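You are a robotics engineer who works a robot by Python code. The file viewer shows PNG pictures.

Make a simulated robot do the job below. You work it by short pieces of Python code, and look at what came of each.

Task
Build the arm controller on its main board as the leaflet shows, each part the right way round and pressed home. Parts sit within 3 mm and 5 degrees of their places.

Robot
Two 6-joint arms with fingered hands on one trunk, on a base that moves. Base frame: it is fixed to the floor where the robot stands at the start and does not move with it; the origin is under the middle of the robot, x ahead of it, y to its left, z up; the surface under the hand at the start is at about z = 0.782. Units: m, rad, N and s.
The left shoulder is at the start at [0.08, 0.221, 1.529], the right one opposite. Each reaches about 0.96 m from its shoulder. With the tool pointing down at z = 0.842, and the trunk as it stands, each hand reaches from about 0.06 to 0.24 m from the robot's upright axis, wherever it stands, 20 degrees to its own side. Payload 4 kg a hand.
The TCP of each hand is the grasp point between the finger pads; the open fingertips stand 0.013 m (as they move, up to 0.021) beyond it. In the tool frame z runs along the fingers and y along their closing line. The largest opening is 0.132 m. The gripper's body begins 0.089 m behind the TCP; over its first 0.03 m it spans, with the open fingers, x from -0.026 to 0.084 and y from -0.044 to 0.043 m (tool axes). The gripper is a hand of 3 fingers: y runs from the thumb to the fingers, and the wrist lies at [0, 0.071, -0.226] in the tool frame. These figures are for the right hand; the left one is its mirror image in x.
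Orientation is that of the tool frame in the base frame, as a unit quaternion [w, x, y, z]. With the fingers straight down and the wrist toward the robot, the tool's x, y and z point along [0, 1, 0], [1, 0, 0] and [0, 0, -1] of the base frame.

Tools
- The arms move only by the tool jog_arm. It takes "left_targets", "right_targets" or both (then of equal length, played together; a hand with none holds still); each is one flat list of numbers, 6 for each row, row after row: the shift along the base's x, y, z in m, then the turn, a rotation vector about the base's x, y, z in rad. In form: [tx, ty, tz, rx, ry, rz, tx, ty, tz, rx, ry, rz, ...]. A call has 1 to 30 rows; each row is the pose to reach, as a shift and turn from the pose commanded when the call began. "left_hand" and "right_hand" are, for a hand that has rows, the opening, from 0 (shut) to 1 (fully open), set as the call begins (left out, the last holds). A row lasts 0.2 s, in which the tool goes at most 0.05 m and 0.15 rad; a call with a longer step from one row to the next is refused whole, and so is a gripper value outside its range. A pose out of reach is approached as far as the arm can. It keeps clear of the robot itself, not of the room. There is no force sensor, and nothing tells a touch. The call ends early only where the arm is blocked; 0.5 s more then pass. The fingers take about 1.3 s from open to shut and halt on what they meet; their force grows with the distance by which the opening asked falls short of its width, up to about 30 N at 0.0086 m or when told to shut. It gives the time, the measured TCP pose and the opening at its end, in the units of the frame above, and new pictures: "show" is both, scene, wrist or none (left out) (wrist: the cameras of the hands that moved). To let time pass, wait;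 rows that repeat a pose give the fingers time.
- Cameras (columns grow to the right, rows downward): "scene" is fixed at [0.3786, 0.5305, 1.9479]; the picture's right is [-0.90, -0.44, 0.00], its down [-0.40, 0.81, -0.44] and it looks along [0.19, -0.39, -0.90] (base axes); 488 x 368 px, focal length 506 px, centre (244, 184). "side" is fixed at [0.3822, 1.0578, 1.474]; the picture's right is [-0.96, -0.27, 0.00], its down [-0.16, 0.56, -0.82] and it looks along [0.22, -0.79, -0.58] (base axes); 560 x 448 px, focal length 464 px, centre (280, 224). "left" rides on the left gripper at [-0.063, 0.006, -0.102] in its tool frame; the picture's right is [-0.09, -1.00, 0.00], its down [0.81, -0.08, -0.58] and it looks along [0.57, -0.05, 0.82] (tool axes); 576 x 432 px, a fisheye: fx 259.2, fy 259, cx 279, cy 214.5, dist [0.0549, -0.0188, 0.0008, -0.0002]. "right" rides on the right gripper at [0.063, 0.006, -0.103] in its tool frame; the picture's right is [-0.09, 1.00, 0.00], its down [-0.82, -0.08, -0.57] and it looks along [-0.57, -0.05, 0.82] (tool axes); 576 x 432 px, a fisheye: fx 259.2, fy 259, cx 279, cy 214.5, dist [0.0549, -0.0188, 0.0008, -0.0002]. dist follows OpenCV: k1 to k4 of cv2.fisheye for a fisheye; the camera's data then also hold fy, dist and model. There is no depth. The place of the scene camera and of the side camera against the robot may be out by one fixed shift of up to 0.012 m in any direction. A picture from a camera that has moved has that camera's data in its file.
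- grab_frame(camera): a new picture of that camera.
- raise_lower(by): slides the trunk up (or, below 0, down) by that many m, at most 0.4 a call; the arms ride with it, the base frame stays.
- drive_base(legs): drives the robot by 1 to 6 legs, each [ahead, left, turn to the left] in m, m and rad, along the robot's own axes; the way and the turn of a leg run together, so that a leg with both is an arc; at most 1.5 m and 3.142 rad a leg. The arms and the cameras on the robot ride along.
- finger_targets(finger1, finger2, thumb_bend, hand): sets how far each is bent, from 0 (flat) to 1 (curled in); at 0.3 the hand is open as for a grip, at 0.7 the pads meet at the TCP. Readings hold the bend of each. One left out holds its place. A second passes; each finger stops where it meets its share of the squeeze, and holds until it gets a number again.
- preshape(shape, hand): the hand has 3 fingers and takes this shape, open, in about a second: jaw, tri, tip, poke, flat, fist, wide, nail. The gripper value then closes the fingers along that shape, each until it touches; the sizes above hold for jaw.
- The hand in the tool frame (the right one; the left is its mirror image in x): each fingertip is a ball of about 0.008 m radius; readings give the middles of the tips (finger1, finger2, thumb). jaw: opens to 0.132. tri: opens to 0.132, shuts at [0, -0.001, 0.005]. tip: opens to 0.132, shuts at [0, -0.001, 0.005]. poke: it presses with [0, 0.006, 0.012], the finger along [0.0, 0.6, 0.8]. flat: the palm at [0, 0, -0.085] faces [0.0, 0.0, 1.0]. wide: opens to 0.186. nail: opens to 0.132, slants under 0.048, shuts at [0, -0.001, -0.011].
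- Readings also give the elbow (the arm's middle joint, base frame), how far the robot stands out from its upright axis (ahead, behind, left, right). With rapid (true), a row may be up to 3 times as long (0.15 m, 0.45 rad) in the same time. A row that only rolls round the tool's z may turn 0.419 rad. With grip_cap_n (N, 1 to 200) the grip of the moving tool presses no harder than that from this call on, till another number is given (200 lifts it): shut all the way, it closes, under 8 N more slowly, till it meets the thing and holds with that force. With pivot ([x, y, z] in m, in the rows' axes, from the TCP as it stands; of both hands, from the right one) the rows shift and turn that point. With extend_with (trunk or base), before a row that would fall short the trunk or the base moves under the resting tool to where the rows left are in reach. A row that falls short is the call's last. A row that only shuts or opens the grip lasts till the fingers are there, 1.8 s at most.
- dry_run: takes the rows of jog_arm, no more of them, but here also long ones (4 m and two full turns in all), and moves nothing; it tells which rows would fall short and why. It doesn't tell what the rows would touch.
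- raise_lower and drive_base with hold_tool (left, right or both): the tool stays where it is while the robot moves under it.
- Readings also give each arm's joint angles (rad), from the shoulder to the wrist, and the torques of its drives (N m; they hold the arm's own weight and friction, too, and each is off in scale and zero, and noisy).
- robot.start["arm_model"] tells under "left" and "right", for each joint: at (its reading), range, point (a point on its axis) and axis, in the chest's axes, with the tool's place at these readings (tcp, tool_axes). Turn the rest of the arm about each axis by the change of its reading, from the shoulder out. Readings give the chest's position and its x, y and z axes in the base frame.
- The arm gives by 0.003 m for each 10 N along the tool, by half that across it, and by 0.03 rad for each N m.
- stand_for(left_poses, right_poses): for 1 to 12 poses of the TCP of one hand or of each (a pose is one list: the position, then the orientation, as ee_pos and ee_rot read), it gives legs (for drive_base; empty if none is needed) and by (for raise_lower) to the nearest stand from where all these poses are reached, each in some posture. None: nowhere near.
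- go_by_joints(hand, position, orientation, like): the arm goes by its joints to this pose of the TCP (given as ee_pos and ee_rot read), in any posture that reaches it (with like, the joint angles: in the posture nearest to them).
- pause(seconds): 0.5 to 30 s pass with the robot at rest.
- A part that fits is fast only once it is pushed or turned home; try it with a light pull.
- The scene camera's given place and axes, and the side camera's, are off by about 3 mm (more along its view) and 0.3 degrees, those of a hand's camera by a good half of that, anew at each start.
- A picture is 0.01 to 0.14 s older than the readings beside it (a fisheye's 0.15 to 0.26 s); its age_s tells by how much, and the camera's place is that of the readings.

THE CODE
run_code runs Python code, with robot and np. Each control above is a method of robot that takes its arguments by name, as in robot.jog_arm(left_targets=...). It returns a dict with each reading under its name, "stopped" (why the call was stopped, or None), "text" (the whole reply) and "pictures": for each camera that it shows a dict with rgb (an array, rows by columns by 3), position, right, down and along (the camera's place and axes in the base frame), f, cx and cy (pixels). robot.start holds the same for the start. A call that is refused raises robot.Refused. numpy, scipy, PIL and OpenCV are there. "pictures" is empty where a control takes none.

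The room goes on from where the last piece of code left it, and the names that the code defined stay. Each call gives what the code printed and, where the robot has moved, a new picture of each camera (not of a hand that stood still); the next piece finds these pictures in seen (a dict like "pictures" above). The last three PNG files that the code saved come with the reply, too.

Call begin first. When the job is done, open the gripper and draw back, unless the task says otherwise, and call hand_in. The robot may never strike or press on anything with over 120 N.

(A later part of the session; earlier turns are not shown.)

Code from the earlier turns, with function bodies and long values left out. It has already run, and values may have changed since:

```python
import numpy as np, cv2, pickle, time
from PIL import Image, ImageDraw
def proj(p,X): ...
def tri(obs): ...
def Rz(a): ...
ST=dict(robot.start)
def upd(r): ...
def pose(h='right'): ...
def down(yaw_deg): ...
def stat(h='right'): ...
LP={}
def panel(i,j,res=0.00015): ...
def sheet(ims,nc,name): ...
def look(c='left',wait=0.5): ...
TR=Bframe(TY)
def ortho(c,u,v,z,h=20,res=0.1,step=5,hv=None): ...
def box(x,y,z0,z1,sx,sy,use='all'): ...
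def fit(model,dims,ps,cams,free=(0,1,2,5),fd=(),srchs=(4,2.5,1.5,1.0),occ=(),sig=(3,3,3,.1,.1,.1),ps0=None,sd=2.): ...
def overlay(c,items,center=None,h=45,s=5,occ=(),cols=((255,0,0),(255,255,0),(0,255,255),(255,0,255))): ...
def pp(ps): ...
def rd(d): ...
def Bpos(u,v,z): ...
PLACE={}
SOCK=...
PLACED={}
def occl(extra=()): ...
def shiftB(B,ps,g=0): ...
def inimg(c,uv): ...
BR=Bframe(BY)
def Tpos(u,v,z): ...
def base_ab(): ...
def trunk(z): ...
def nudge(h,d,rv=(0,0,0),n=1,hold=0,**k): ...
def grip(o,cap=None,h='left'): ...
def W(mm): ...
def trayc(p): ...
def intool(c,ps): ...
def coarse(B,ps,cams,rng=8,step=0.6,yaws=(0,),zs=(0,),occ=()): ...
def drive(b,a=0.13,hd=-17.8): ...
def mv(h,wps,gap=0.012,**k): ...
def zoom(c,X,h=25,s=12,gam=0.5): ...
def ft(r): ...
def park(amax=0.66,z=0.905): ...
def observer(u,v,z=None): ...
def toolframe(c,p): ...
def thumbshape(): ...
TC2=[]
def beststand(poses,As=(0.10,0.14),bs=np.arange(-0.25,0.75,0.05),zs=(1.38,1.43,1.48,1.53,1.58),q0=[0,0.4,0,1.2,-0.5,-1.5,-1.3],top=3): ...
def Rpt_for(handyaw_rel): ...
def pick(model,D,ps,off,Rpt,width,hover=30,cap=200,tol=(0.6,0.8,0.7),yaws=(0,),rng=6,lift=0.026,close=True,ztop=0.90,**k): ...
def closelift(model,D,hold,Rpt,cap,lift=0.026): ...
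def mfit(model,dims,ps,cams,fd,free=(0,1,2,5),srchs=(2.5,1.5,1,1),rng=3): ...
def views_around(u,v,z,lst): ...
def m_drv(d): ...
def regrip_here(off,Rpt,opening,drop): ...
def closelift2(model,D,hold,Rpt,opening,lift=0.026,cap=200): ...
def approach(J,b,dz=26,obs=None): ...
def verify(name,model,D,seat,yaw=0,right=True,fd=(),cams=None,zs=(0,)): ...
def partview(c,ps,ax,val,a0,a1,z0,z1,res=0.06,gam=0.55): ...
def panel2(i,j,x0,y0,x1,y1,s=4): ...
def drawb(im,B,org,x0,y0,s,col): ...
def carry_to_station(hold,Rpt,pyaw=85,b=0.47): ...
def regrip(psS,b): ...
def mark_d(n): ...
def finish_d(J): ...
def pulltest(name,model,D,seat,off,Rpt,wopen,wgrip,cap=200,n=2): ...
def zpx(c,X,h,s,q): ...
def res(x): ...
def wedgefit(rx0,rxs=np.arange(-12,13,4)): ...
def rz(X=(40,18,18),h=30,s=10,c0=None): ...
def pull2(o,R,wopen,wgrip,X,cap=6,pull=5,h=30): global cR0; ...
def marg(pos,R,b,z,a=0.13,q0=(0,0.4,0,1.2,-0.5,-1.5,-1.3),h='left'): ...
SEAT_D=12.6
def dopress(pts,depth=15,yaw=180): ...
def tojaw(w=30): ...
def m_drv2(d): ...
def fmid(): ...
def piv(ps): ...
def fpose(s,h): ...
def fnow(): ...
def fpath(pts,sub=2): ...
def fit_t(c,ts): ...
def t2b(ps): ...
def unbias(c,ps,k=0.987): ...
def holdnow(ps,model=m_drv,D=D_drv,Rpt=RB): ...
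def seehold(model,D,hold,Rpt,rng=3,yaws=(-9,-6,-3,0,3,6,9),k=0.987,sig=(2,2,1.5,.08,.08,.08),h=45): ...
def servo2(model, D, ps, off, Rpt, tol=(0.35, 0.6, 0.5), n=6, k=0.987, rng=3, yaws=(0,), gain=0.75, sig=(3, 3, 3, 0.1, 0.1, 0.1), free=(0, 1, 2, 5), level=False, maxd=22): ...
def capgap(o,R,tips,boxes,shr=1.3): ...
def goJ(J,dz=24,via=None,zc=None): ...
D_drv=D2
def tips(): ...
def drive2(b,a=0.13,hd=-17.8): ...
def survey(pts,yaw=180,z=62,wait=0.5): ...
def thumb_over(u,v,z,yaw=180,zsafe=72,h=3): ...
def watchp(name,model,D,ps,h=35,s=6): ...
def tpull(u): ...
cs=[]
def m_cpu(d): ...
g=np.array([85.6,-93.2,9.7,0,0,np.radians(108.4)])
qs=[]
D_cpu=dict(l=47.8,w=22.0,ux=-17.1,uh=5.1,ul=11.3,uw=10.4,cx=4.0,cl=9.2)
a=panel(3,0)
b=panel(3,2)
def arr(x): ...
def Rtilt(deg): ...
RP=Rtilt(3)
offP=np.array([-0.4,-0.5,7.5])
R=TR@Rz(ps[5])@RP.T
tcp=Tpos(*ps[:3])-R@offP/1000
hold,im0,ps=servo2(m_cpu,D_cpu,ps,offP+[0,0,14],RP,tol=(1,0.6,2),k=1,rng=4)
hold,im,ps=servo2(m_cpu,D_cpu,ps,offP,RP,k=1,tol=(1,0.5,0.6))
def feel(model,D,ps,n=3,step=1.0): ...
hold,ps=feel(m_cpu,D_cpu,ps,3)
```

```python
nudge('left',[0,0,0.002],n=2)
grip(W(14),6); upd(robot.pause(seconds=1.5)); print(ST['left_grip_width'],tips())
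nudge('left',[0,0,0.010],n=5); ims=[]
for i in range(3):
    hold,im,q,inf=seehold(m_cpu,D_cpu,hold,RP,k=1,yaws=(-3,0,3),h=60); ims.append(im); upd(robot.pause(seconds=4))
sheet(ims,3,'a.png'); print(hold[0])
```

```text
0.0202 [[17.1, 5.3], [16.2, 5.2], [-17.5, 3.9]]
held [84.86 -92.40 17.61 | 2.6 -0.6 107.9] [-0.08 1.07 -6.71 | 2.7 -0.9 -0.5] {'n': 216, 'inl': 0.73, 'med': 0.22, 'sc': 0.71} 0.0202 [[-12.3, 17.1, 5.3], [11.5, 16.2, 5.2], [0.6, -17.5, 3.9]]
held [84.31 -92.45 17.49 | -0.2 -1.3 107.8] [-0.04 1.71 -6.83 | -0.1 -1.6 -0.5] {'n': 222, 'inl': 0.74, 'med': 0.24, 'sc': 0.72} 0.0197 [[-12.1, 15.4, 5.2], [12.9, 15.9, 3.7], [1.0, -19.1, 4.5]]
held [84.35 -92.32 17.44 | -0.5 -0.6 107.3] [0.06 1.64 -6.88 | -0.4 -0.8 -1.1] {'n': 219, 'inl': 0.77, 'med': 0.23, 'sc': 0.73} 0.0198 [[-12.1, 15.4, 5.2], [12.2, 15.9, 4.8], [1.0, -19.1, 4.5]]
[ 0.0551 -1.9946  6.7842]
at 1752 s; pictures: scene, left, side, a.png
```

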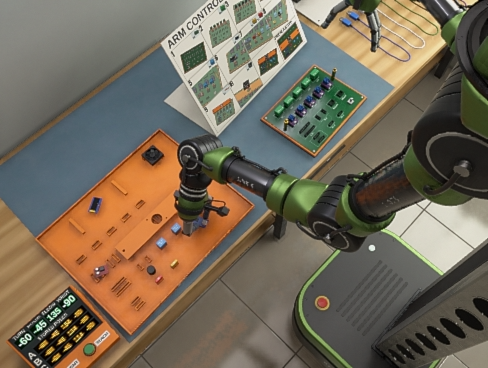

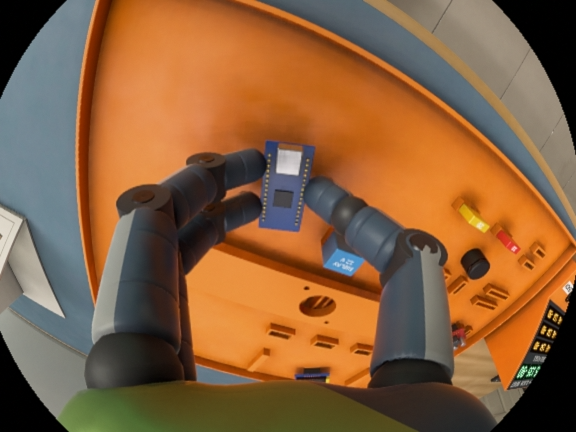

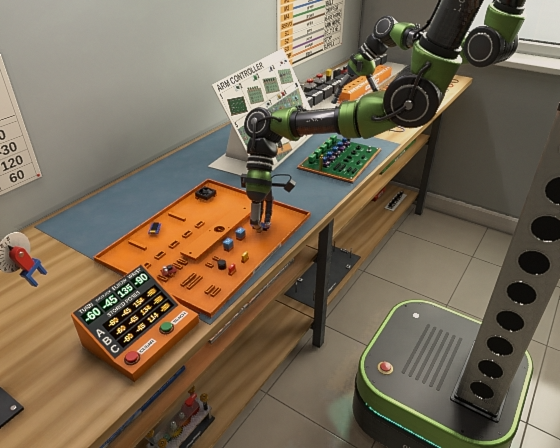

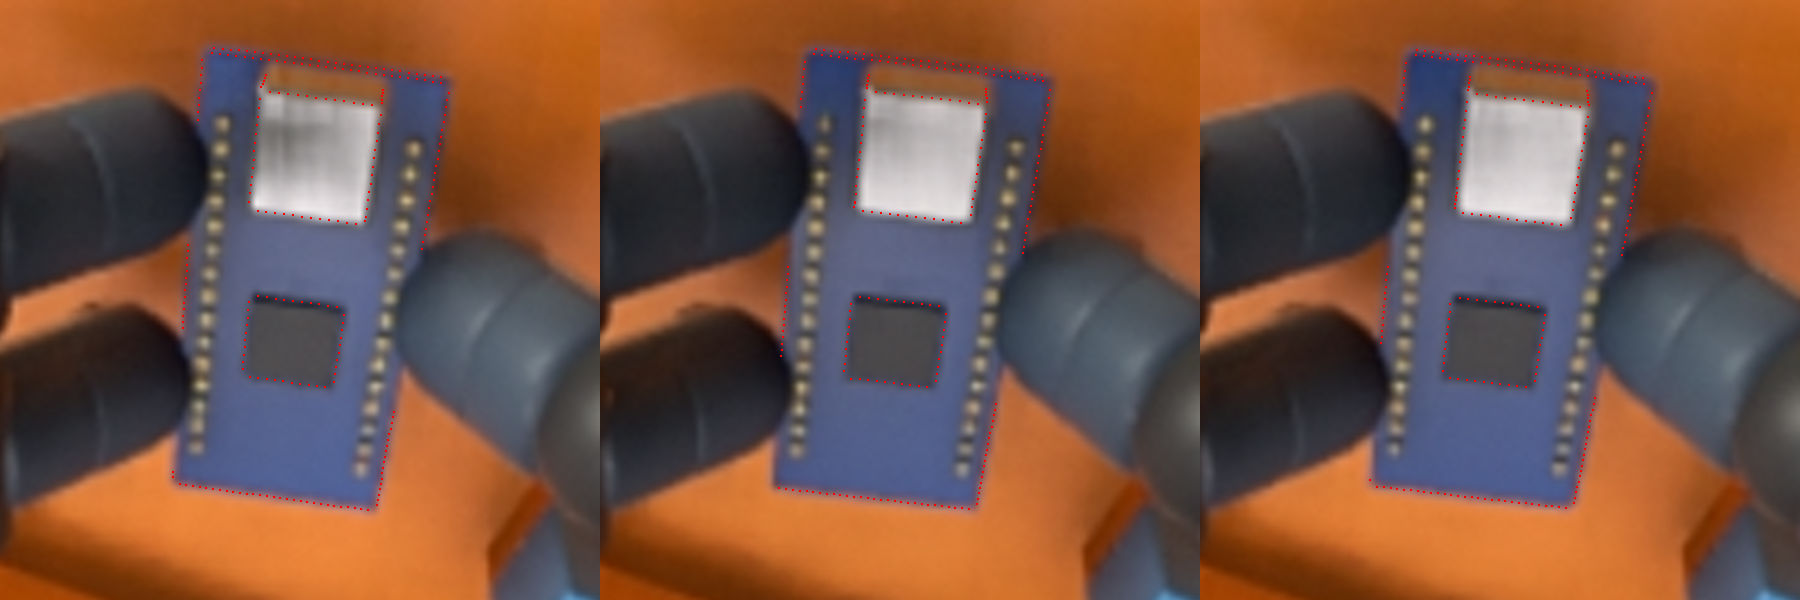

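```python
p,R=pose('left'); Rt=BR@hold[1].T
mv('left',[(p*[1,1,0]+[0,0,0.835],R)],step=0.01)
mv('left',[(Tpos(280,-90,50),Rz(np.radians(-50))@R)],step=0.02,astep=0.06); trunk(1.48); drive2(0.12)
mv('left',[(Tpos(320,-95,45),Rt)],step=0.02,astep=0.06); stat('left')
hold,im,q,inf=seehold(m_cpu,D_cpu,hold,RP,k=1,yaws=(-3,0,3),h=60); sheet([im],1,'a.png')
R=hold[1].T; o=np.array([-72,-28.1,SEAT_D])-R@hold[0]
for dz in(0,2,4): print(dz,capgap(o+[0,0,dz],R,ST['left_fingertips'],SOCK+occl()),capgap(o+[0,0,dz],R,ST['left_fingertips'],occl()))
print(marg(Bpos(*o),BR@R,0.12,1.48))
```

```text
base [  0.131   0.12  -17.762] None tool moved [-0.4 -2.6 -1.1]
left [ 0.6178 -0.0659  0.8299] yaw 167.6 z [-0.0403  0.0215 -0.999 ] w 0.0201 q [-0.583  0.066  0.     1.459 -0.466 -1.044 -2.33 ] chest [0.1642, 0.073, 1.4845] t 1764.7
held [319.80 -94.31 38.34 | 2.3 0.0 2.3] [-0.43 0.84 -6.06 | 2.1 -0.7 -0.8] {'n': 220, 'inl': 0.77, 'med': 0.19, 'sc': 0.72} 0.0201 [[-11.5, 16.8, 4.8], [12.2, 15.9, 4.8], [0.2, -17.8, 4.6]]
0 [ 1.4  0.4 -1.6] [42.1 41.5  2.8]
2 [ 3.1  2.1 -0.1] [42.2 41.6  4.1]
4 [4.8 3.9 1.6] [42.5 41.9  5.6]
(0.94, array([-0.85,  0.36,  0.  ,  1.03, -0.56, -1.07, -2.02]))
at 1765 s; pictures: scene, right, left, side, a.png
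```

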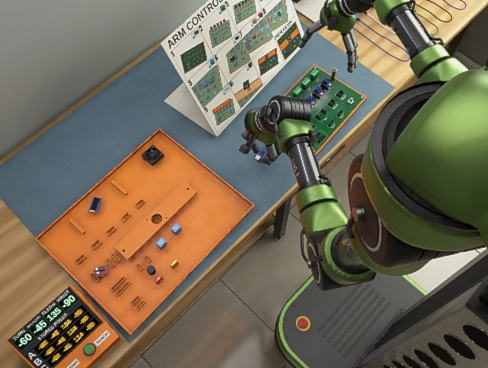

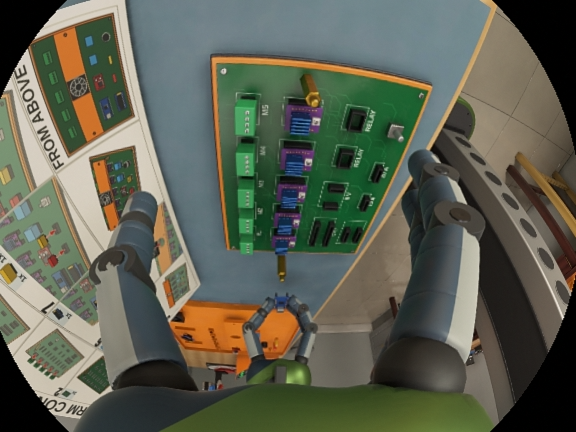

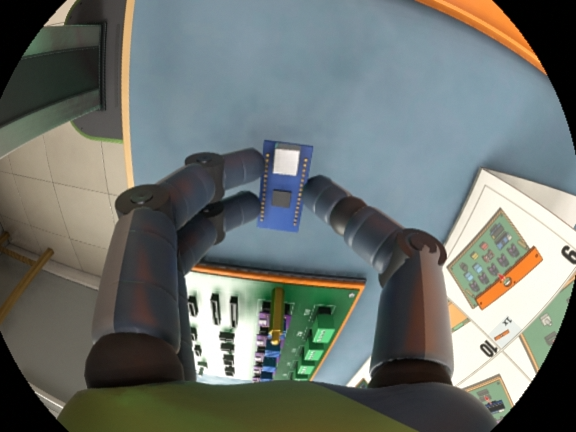

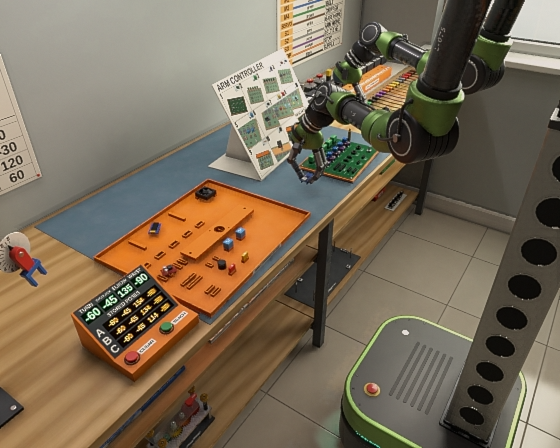

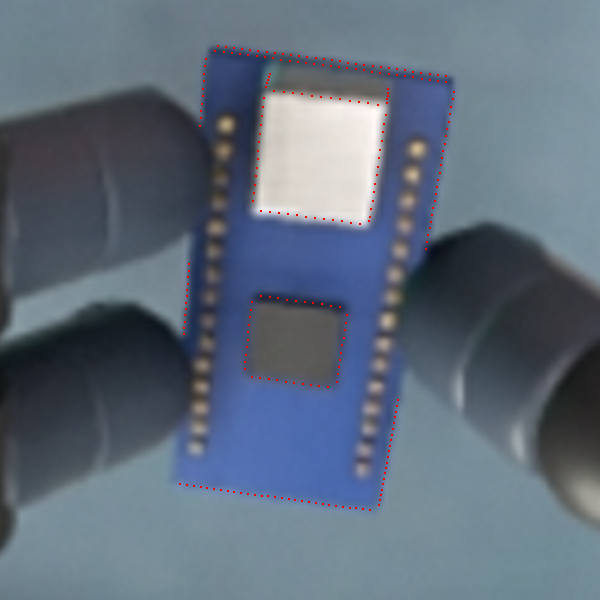

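```python
observer(-60,-20)
J=Job('cpu',m_cpu,D_cpu,hold,RP,10.5,SEAT_D)
goJ(J,20); J.cmd(13,rot=0.9); J.n=0; J.see(); J.show(h=55,sc=6)
q,d,inf=fit(m_cpu,D_cpu,J.ps,[J.cl,J.cr],free=(0,1,2,3,4,5),fd=('l','w','ux','uh','ul','cx'),occ=occl(),srchs=(1.5,1,1)); print(pp(q),rd(d),inf)
```

```text
cpu tip err [ 1.53 -1.27] dz 19.70 ang [-0.2 -0.5 -0.5] | cmd err [ 1.53 -1.27] dz 19.7| inl 0.66 hold [-0.26 0.73 -6.39 | 1.9 -1.3 -1.0]
  cpu tip err [0.16 0.28] dz 12.28 ang [-0.5 -0.2 -0.1] | cmd err [0.16 0.28] dz 12.3| inl 0.70 hold [-0.26 0.70 -6.38 | 2.0 -1.4 -1.2]
[-71.85 -27.71 24.84 | -0.4 -0.3 -0.1] {'l': 47.74, 'w': 21.92, 'ux': -17.5, 'uh': 6.46, 'ul': 11.7, 'uw': 10.4, 'cx': 3.93, 'cl': 9.2} {'n': 432, 'inl': 0.74, 'med': 0.24}
at 1773 s; pictures: scene, right, left, side, a.png
```

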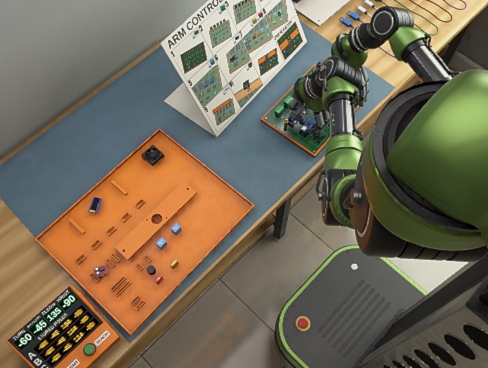

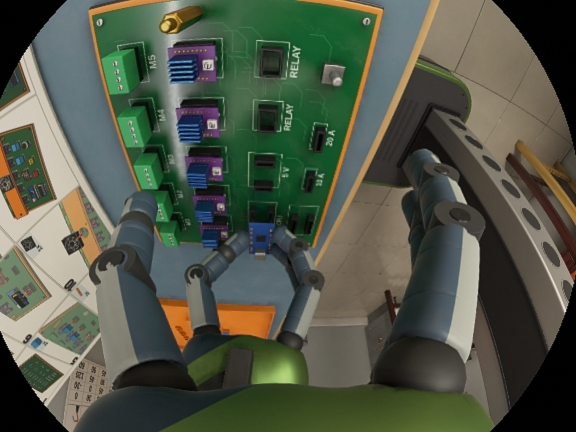

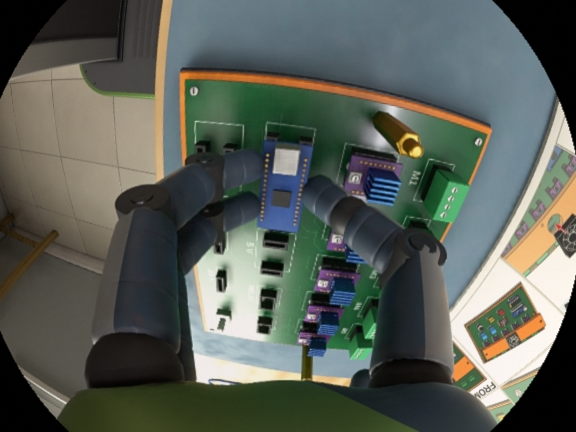

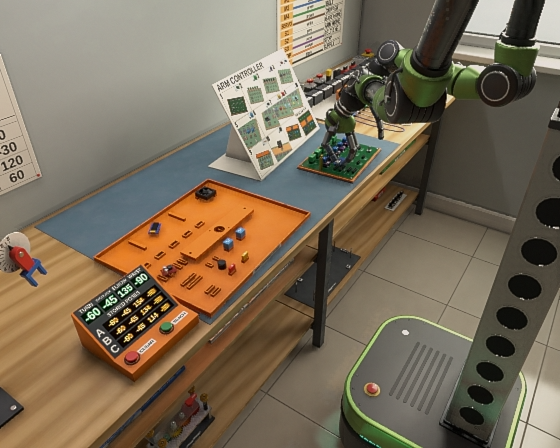

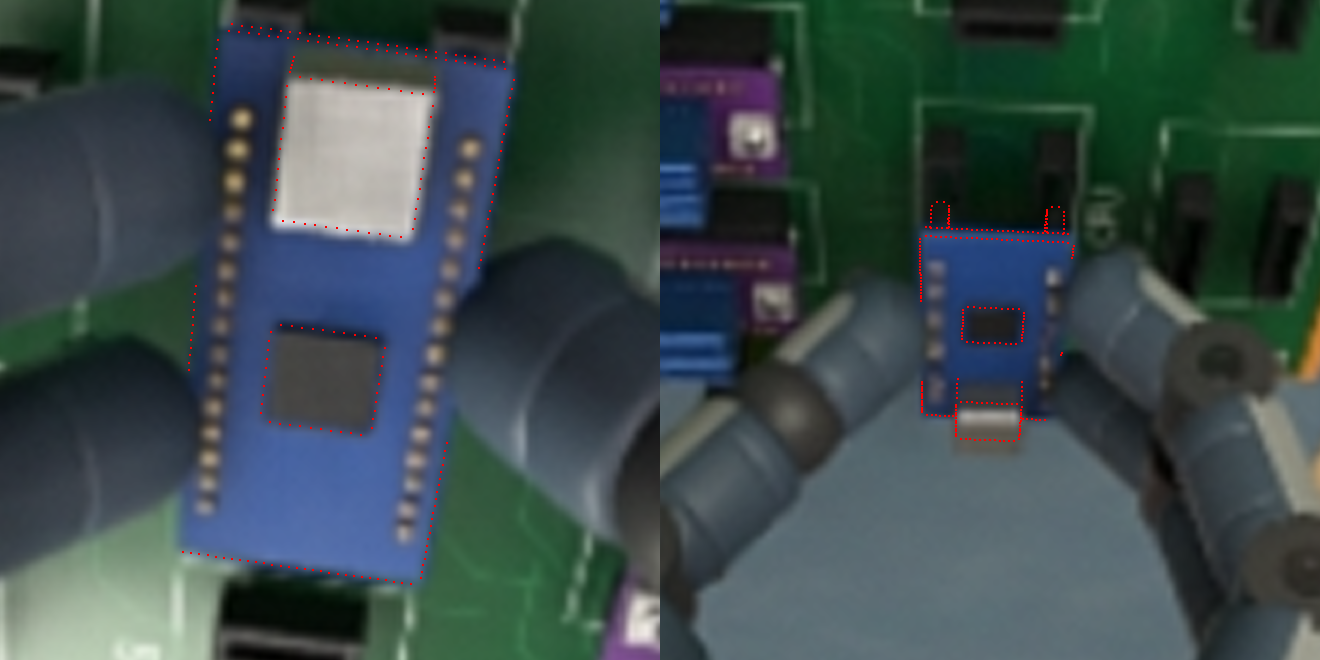

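```python
D_cpu.update(ux=-17.5,uh=6.5,ul=11.7); J.D=D_cpu
def tq(): return np.array(ST['left_joint torques'])[[1,3]]
def tryin(J,L=6,tries=4,zin=1.8,zfin=2.0):
    for t in range(tries):
        for i in range(4):
            J.cmd(L+2.2+(i%2)*0.8,rot=0.5); J.see()
            if (i>=1 or t>0) and np.abs(J.est[:2]-J.uv).max()<0.25 and np.abs(J.ang).max()<1.5: break
        t0=tq(); J.cmd(L-zin,step=0.8); J.see(free=False); print('   dtq',(tq()-t0).round(1),tips())
        if J.dz<L-0.9 and np.abs(J.err).max()<0.9:
            J.cmd(zfin,step=0.8); J.see(free=False); print('   dtq',(tq()-t0).round(1),tips())
            if J.dz<L-2.2: return True
        if np.abs(J.ang).max()>5: return False
        J.cmd(L+2.5,step=1.5); J.see()
    return False
ok=tryin(J); print(ok); J.show(h=55,sc=6)
```

```text
cpu tip err [-0.32  0.28] dz 8.03 ang [-0.5 -0.2 -0. ] | cmd err [-0.16  0.14] dz 8.1| inl 0.67 hold [-0.28 0.70 -6.34 | 1.4 -1.5 -1.0]
  cpu tip err [ 0.54 -0.03] dz 9.35 ang [ 0.3 -0.1 -0.3] | cmd err [ 0.18 -0.01] dz 9.1| inl 0.73 hold [-0.30 0.77 -6.26 | 2.2 -1.4 -1.3]
  cpu tip err [0.36 0.42] dz 4.54 ang [ 0.3 -0.  -0.3] | cmd err [0. 0.] dz 4.2| inl 0.73 hold [-0.44 0.80 -6.15 | 2.2 -1.3 -1.3]
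   dtq [ 0.  -0.1] [[16.8, 4.8], [15.9, 4.8], [-17.8, 4.6]]
  cpu tip err [ 0.37 -0.1 ] dz 2.03 ang [-0.5 -0.4  0.1] | cmd err [0. 0.] dz 2.0| inl 0.68 hold [-0.25 0.71 -6.43 | 1.3 -1.7 -0.9]
   dtq [ 0.1 -0. ] [[16.8, 4.8], [15.9, 4.8], [-17.8, 4.6]]
True
at 1779 s; pictures: scene, left, side, a.png
```

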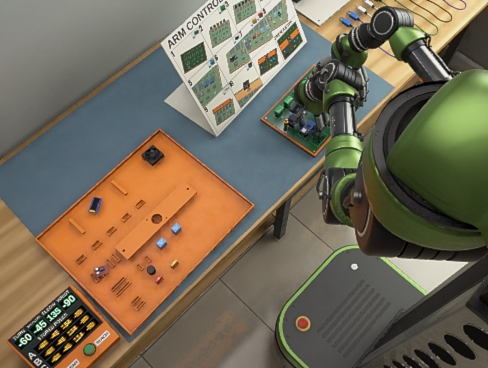

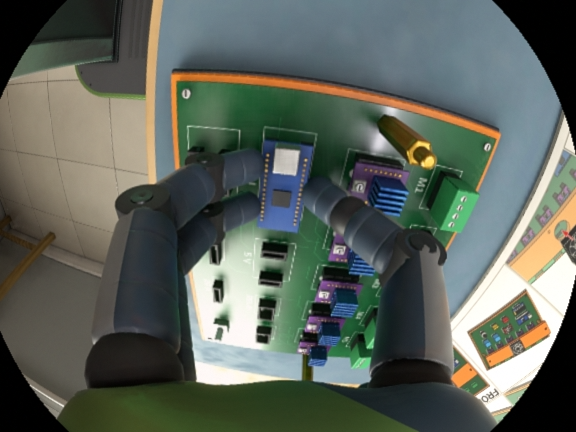

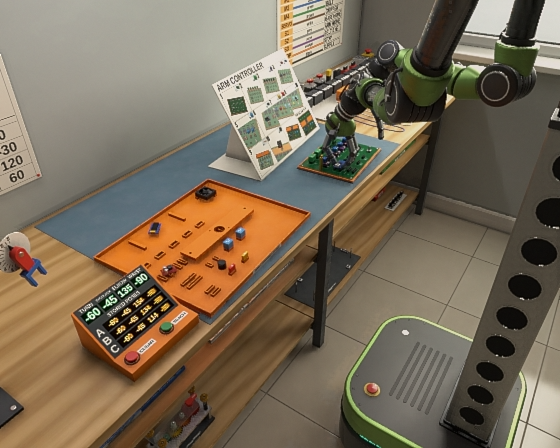

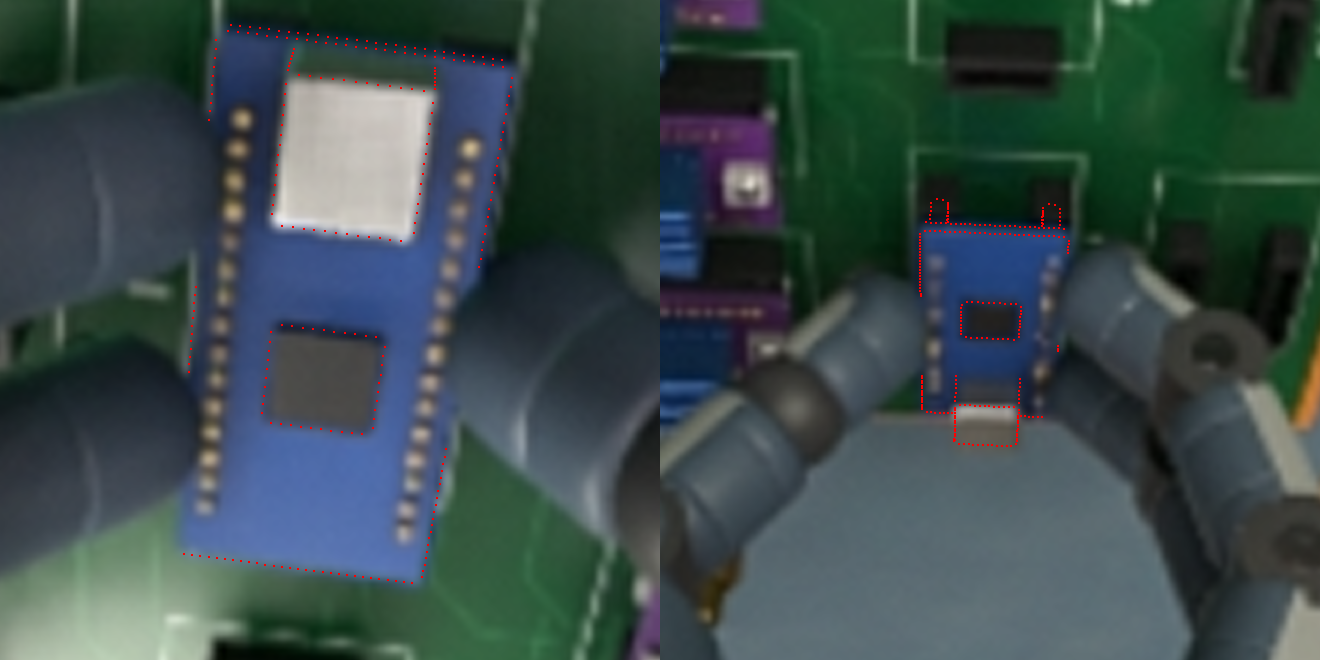

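```python
def markp(name,model,D,seat): PLACED[name]=shiftB(model(D),np.array([*PLACE[name],seat,0,0,0]))
grip(W(24.5),6); upd(robot.pause(seconds=1.0)); print(tips()); nudge('left',[0,0,0.008],n=4)
ps,cams=verify('cpu',m_cpu,D_cpu,SEAT_D,zs=(0,3,10)); assert abs(ps[2]-SEAT_D)<2.5
nudge('left',[0,0,0.03],n=4); grip(W(30),200); markp('cpu',m_cpu,D_cpu,SEAT_D)
def press2(u,v,z,depth=15,fwd=2.0,yaw=180):
    thumb_over(u,v,z,yaw,h=4); t0=tq(); th0=tips()[2]
    nudge('left',[0,0,-0.004],n=3); nudge('left',BR@np.array([0,-fwd,-depth])/1000,n=12,hold=2)
    print('press',u,v,'dtorque',(tq()-t0).round(1),'thumb',th0,tips()[2])
    nudge('left',BR@np.array([0,fwd,depth])/1000,n=6); nudge('left',[0,0,0.028],n=3)
def dopress2(pts,**k):
    p,R=pose('left'); z=Bpos(0,0,95)[2]
    if p[2]<z: mv('left',[(p*[1,1,0]+[0,0,z],R)])
    thumbshape()
    for u,v,z in pts: press2(u,v,z,**k)
dopress2([(-71,-28.1,13.5)],depth=16)
ps,cams=verify('cpu',m_cpu,D_cpu,SEAT_D)
sheet([overlay(c,[(m_cpu(D_cpu),ps)],h=55,s=6) for c in cams],2,'a.png')
```

```text
[[19.3, 5.0], [20.6, 5.7], [-20.9, 3.8]]
VERIFY cpu off [-0.22 -0.23 0.13 | -1.9 -0.2 -0.2] {'n': 515, 'inl': 0.72, 'med': 0.27} sc 0.58 
press -71 -28.1 dtorque [-7.  -7.6] thumb [-30.3, 4.3] [-31.7, 1.1]
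VERIFY cpu off [-0.22 -0.10 0.30 | -0.3 -0.2 -0.5] {'n': 578, 'inl': 0.62, 'med': 0.24} sc 0.55
at 1803 s; pictures: scene, left, side, a.png
```

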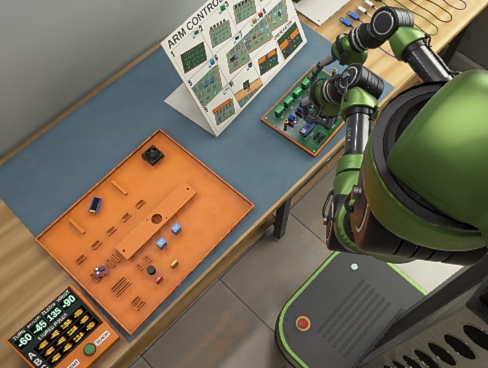

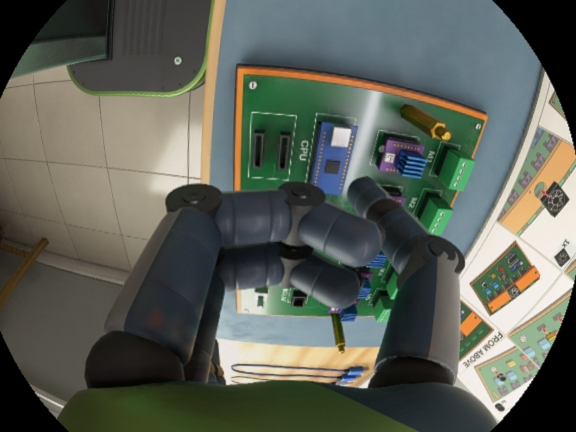

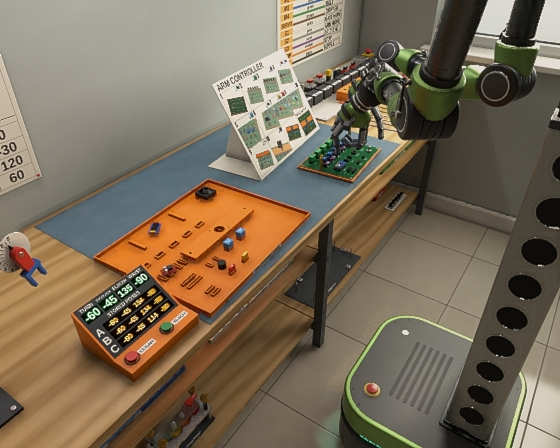

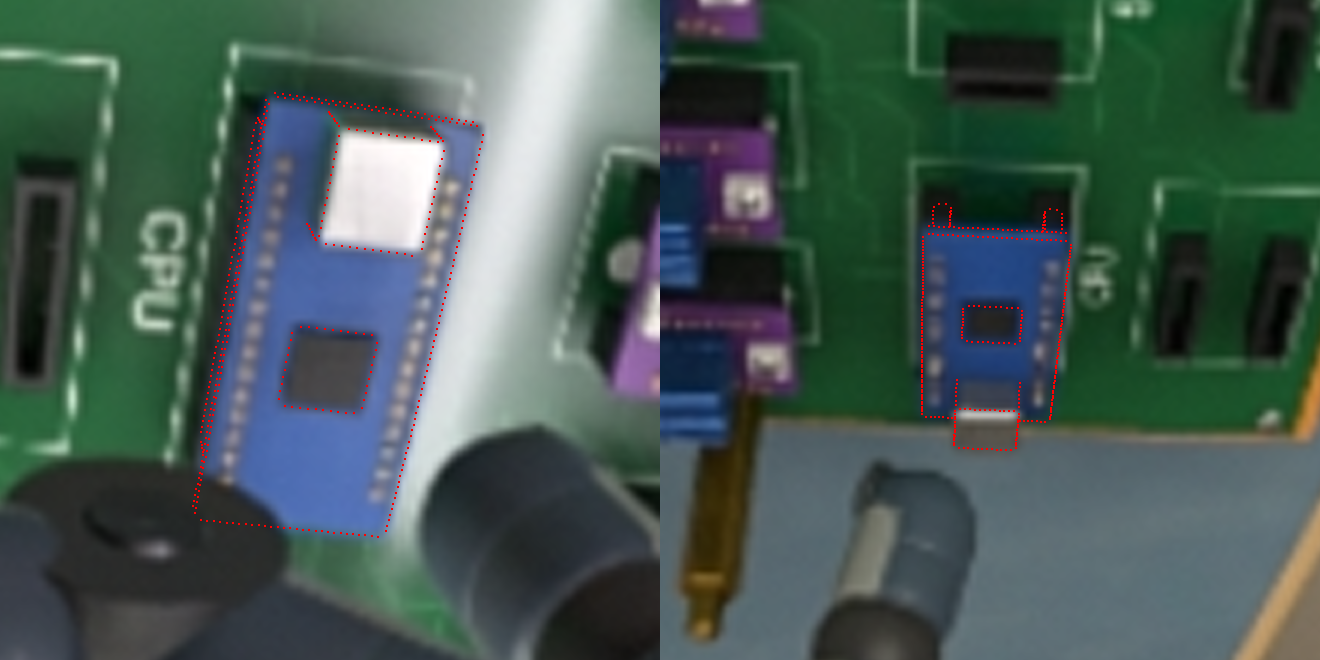

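```python
tojaw(26)
R=RP.T; o=np.array([-72,-28.1,SEAT_D])-R@np.array([-0.4,-0.5,7.0])
ims=pull2(o,R,26,16,(-72,-28,12),h=30,pull=3.5,cap=5)
ps,cams=verify('cpu',m_cpu,D_cpu,SEAT_D,zs=(0,3)); verify('d0',m_drv,D_drv,SEAT_D,cams=cams); sheet(ims,2,'a.png')
```

```text
pull: width 0.0204 0.0158 hand rose 4.8 of 3.5 dtorque [-1.4 -0.9]
VERIFY cpu off [-0.18 -0.11 0.33 | -1.6 -0.1 -0.2] {'n': 512, 'inl': 0.63, 'med': 0.29} sc 0.55 
VERIFY d0 off [-0.01 0.03 0.02 | -0.1 -0.3 0.1] {'n': 697, 'inl': 0.65, 'med': 0.28} sc 0.60
at 1827 s; pictures: scene, left, side, a.png
```

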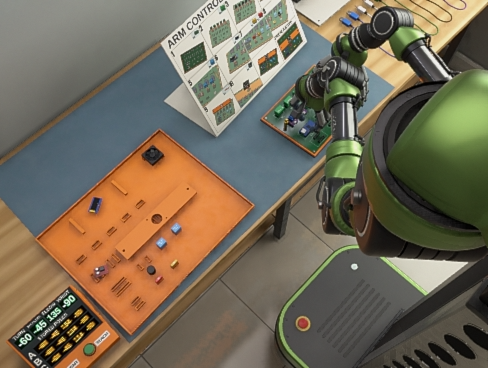

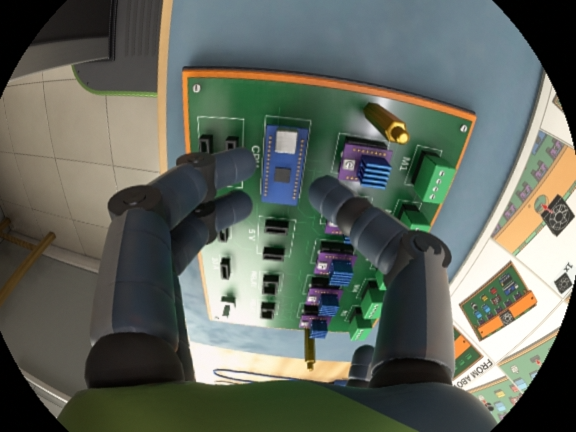

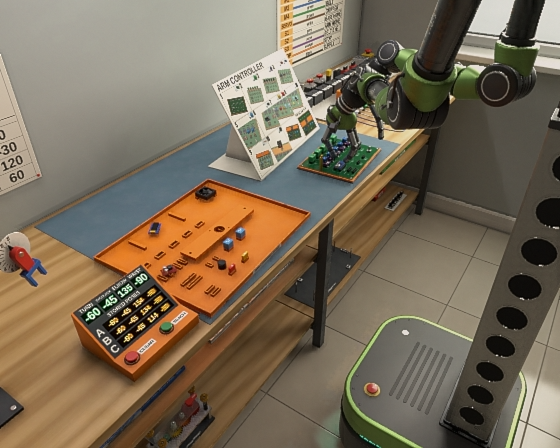

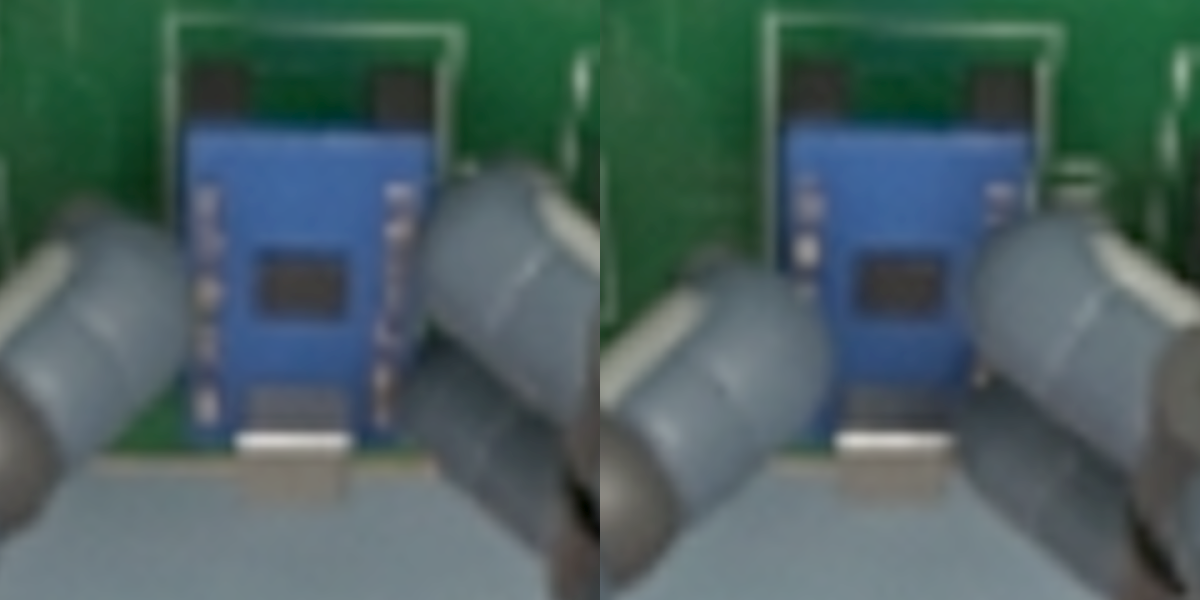

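```python
park()
X=np.array([-157,-10,10.]); cs=sorted(TC2,key=lambda c:np.linalg.norm(c['position']-X) if inimg(c,proj(c,X[None]))[0] else 1e9)
sheet([ortho(c,X[0],X[1],10,h=35,res=0.14) for c in cs[:3]],3,'a.png')
R=TR@Rz(np.radians(153))@RP.T; tcp=Tpos(-157,-10,16)
for a in(0.13,):
  for b in(-0.1,0.0,0.1,0.2,0.3,0.4):
    print(b,[(z,marg(tcp,R,b,z,a,q0=(0.3,0.5,0,0.8,-0.3,-1.7,-0.4))[0],marg(tcp+[0,0,.04],R,b,z,a,q0=(0.3,0.5,0,0.8,-0.3,-1.7,-0.4))[0]) for z in(1.38,1.42,1.46,1.5,1.54)])
```

```text
-0.1 [(1.38, -1, -1), (1.42, -1, -1), (1.46, -1, -1), (1.5, -1, -1), (1.54, -1, -1)]
0.0 [(1.38, -1, 0.25), (1.42, -1, -1), (1.46, -1, -1), (1.5, -1, -1), (1.54, -1, -1)]
0.1 [(1.38, 0.13, 0.01), (1.42, 0.27, 0.13), (1.46, -1, 0.27), (1.5, -1, -1), (1.54, -1, -1)]
0.2 [(1.38, -1, -1), (1.42, 0.09, -1), (1.46, 0.23, 0.09), (1.5, -1, 0.23), (1.54, -1, -1)]
0.3 [(1.38, -1, -1), (1.42, -1, -1), (1.46, 0.11, -1), (1.5, 0.28, 0.11), (1.54, -1, 0.28)]
0.4 [(1.38, -1, -1), (1.42, -1, -1), (1.46, 0.05, -1), (1.5, 0.23, 0.05), (1.54, -1, 0.23)]
at 1829 s; pictures: scene, right, left, side, a.png
```

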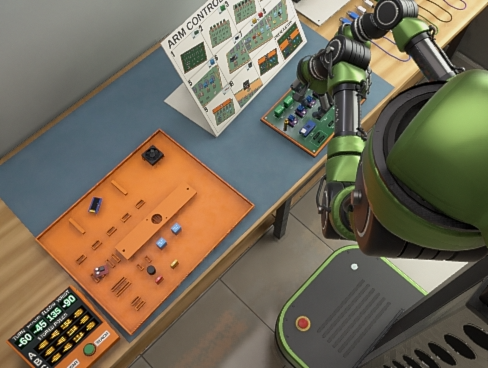

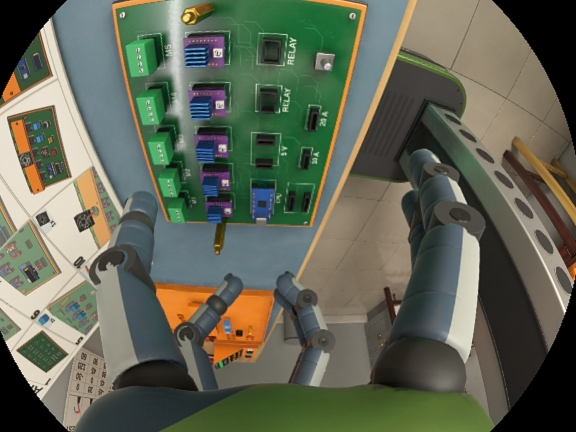

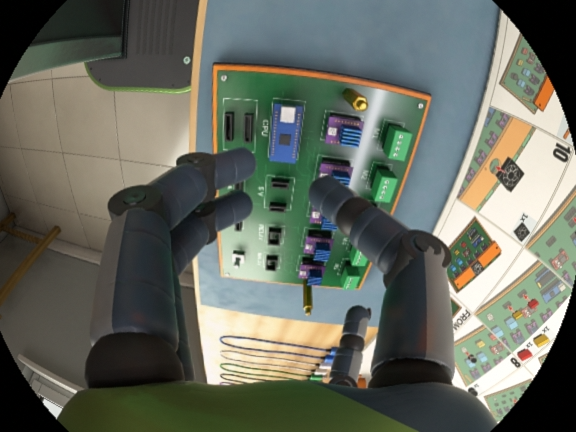

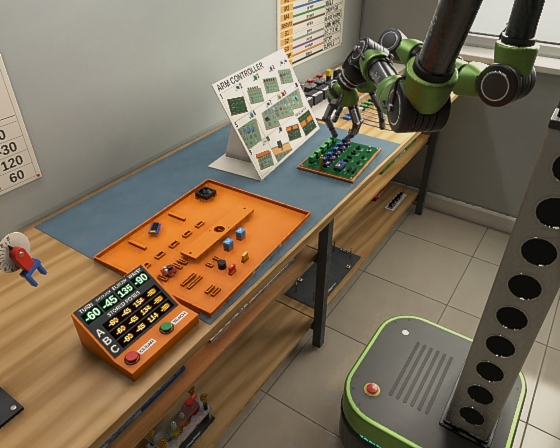

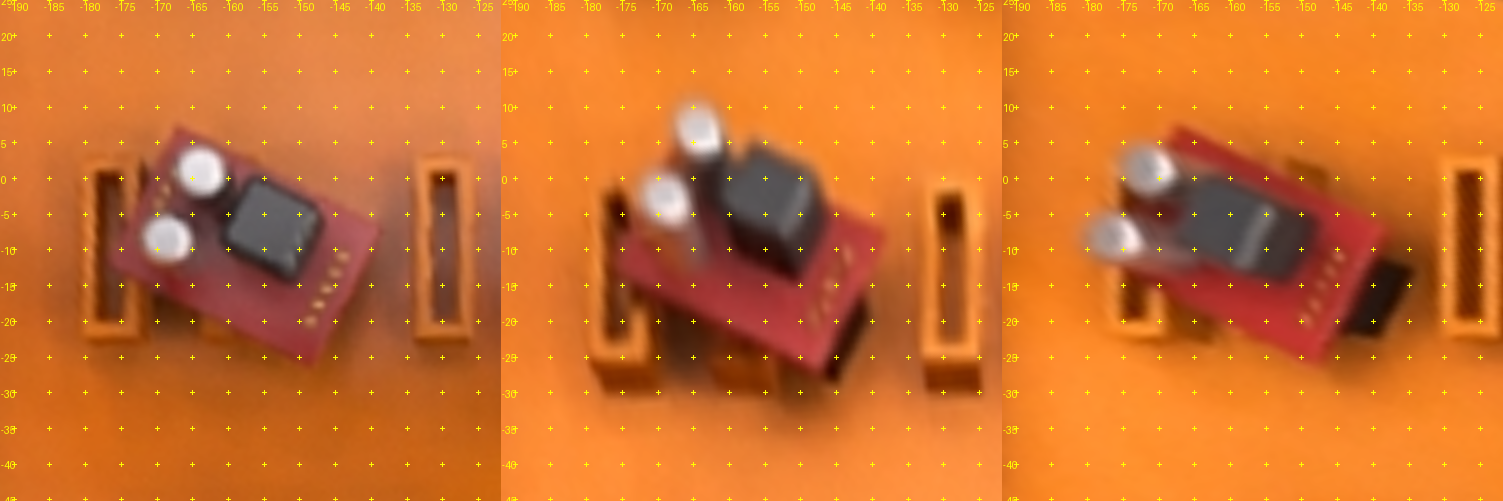

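```python
drive(0.34); mv('left',[(Tpos(0,-40,120),down(-140))],hand=W(60)); trunk(1.5)
cs=[]
for yaw,d,z in((-140,0.03,62),(-95,0.04,58),(-60,0.05,50),(-45,0.01,45)):
    R=down(yaw); tgt=Tpos(-157,-10,z)+R@[d-0.02,0,0]; p,R0=pose('left')
    mv('left',[(tgt*[1,1,0]+[0,0,max(p[2],tgt[2])],R),(tgt,R)] if yaw==-140 else [(tgt,R)]); cs.append(trayc(look()))
sheet([zoom(c,np.array([-157,-10,10.]),65,5,0.7) for c in cs],2,'a.png')
Image.fromarray(ortho(cs[2],-157,-10,9.7,h=35,res=0.08)).save('b.png')
```

```text
base [  0.129   0.339 -17.762] None
at 1844 s; pictures: scene, right, left, side, a.png, b.png
```

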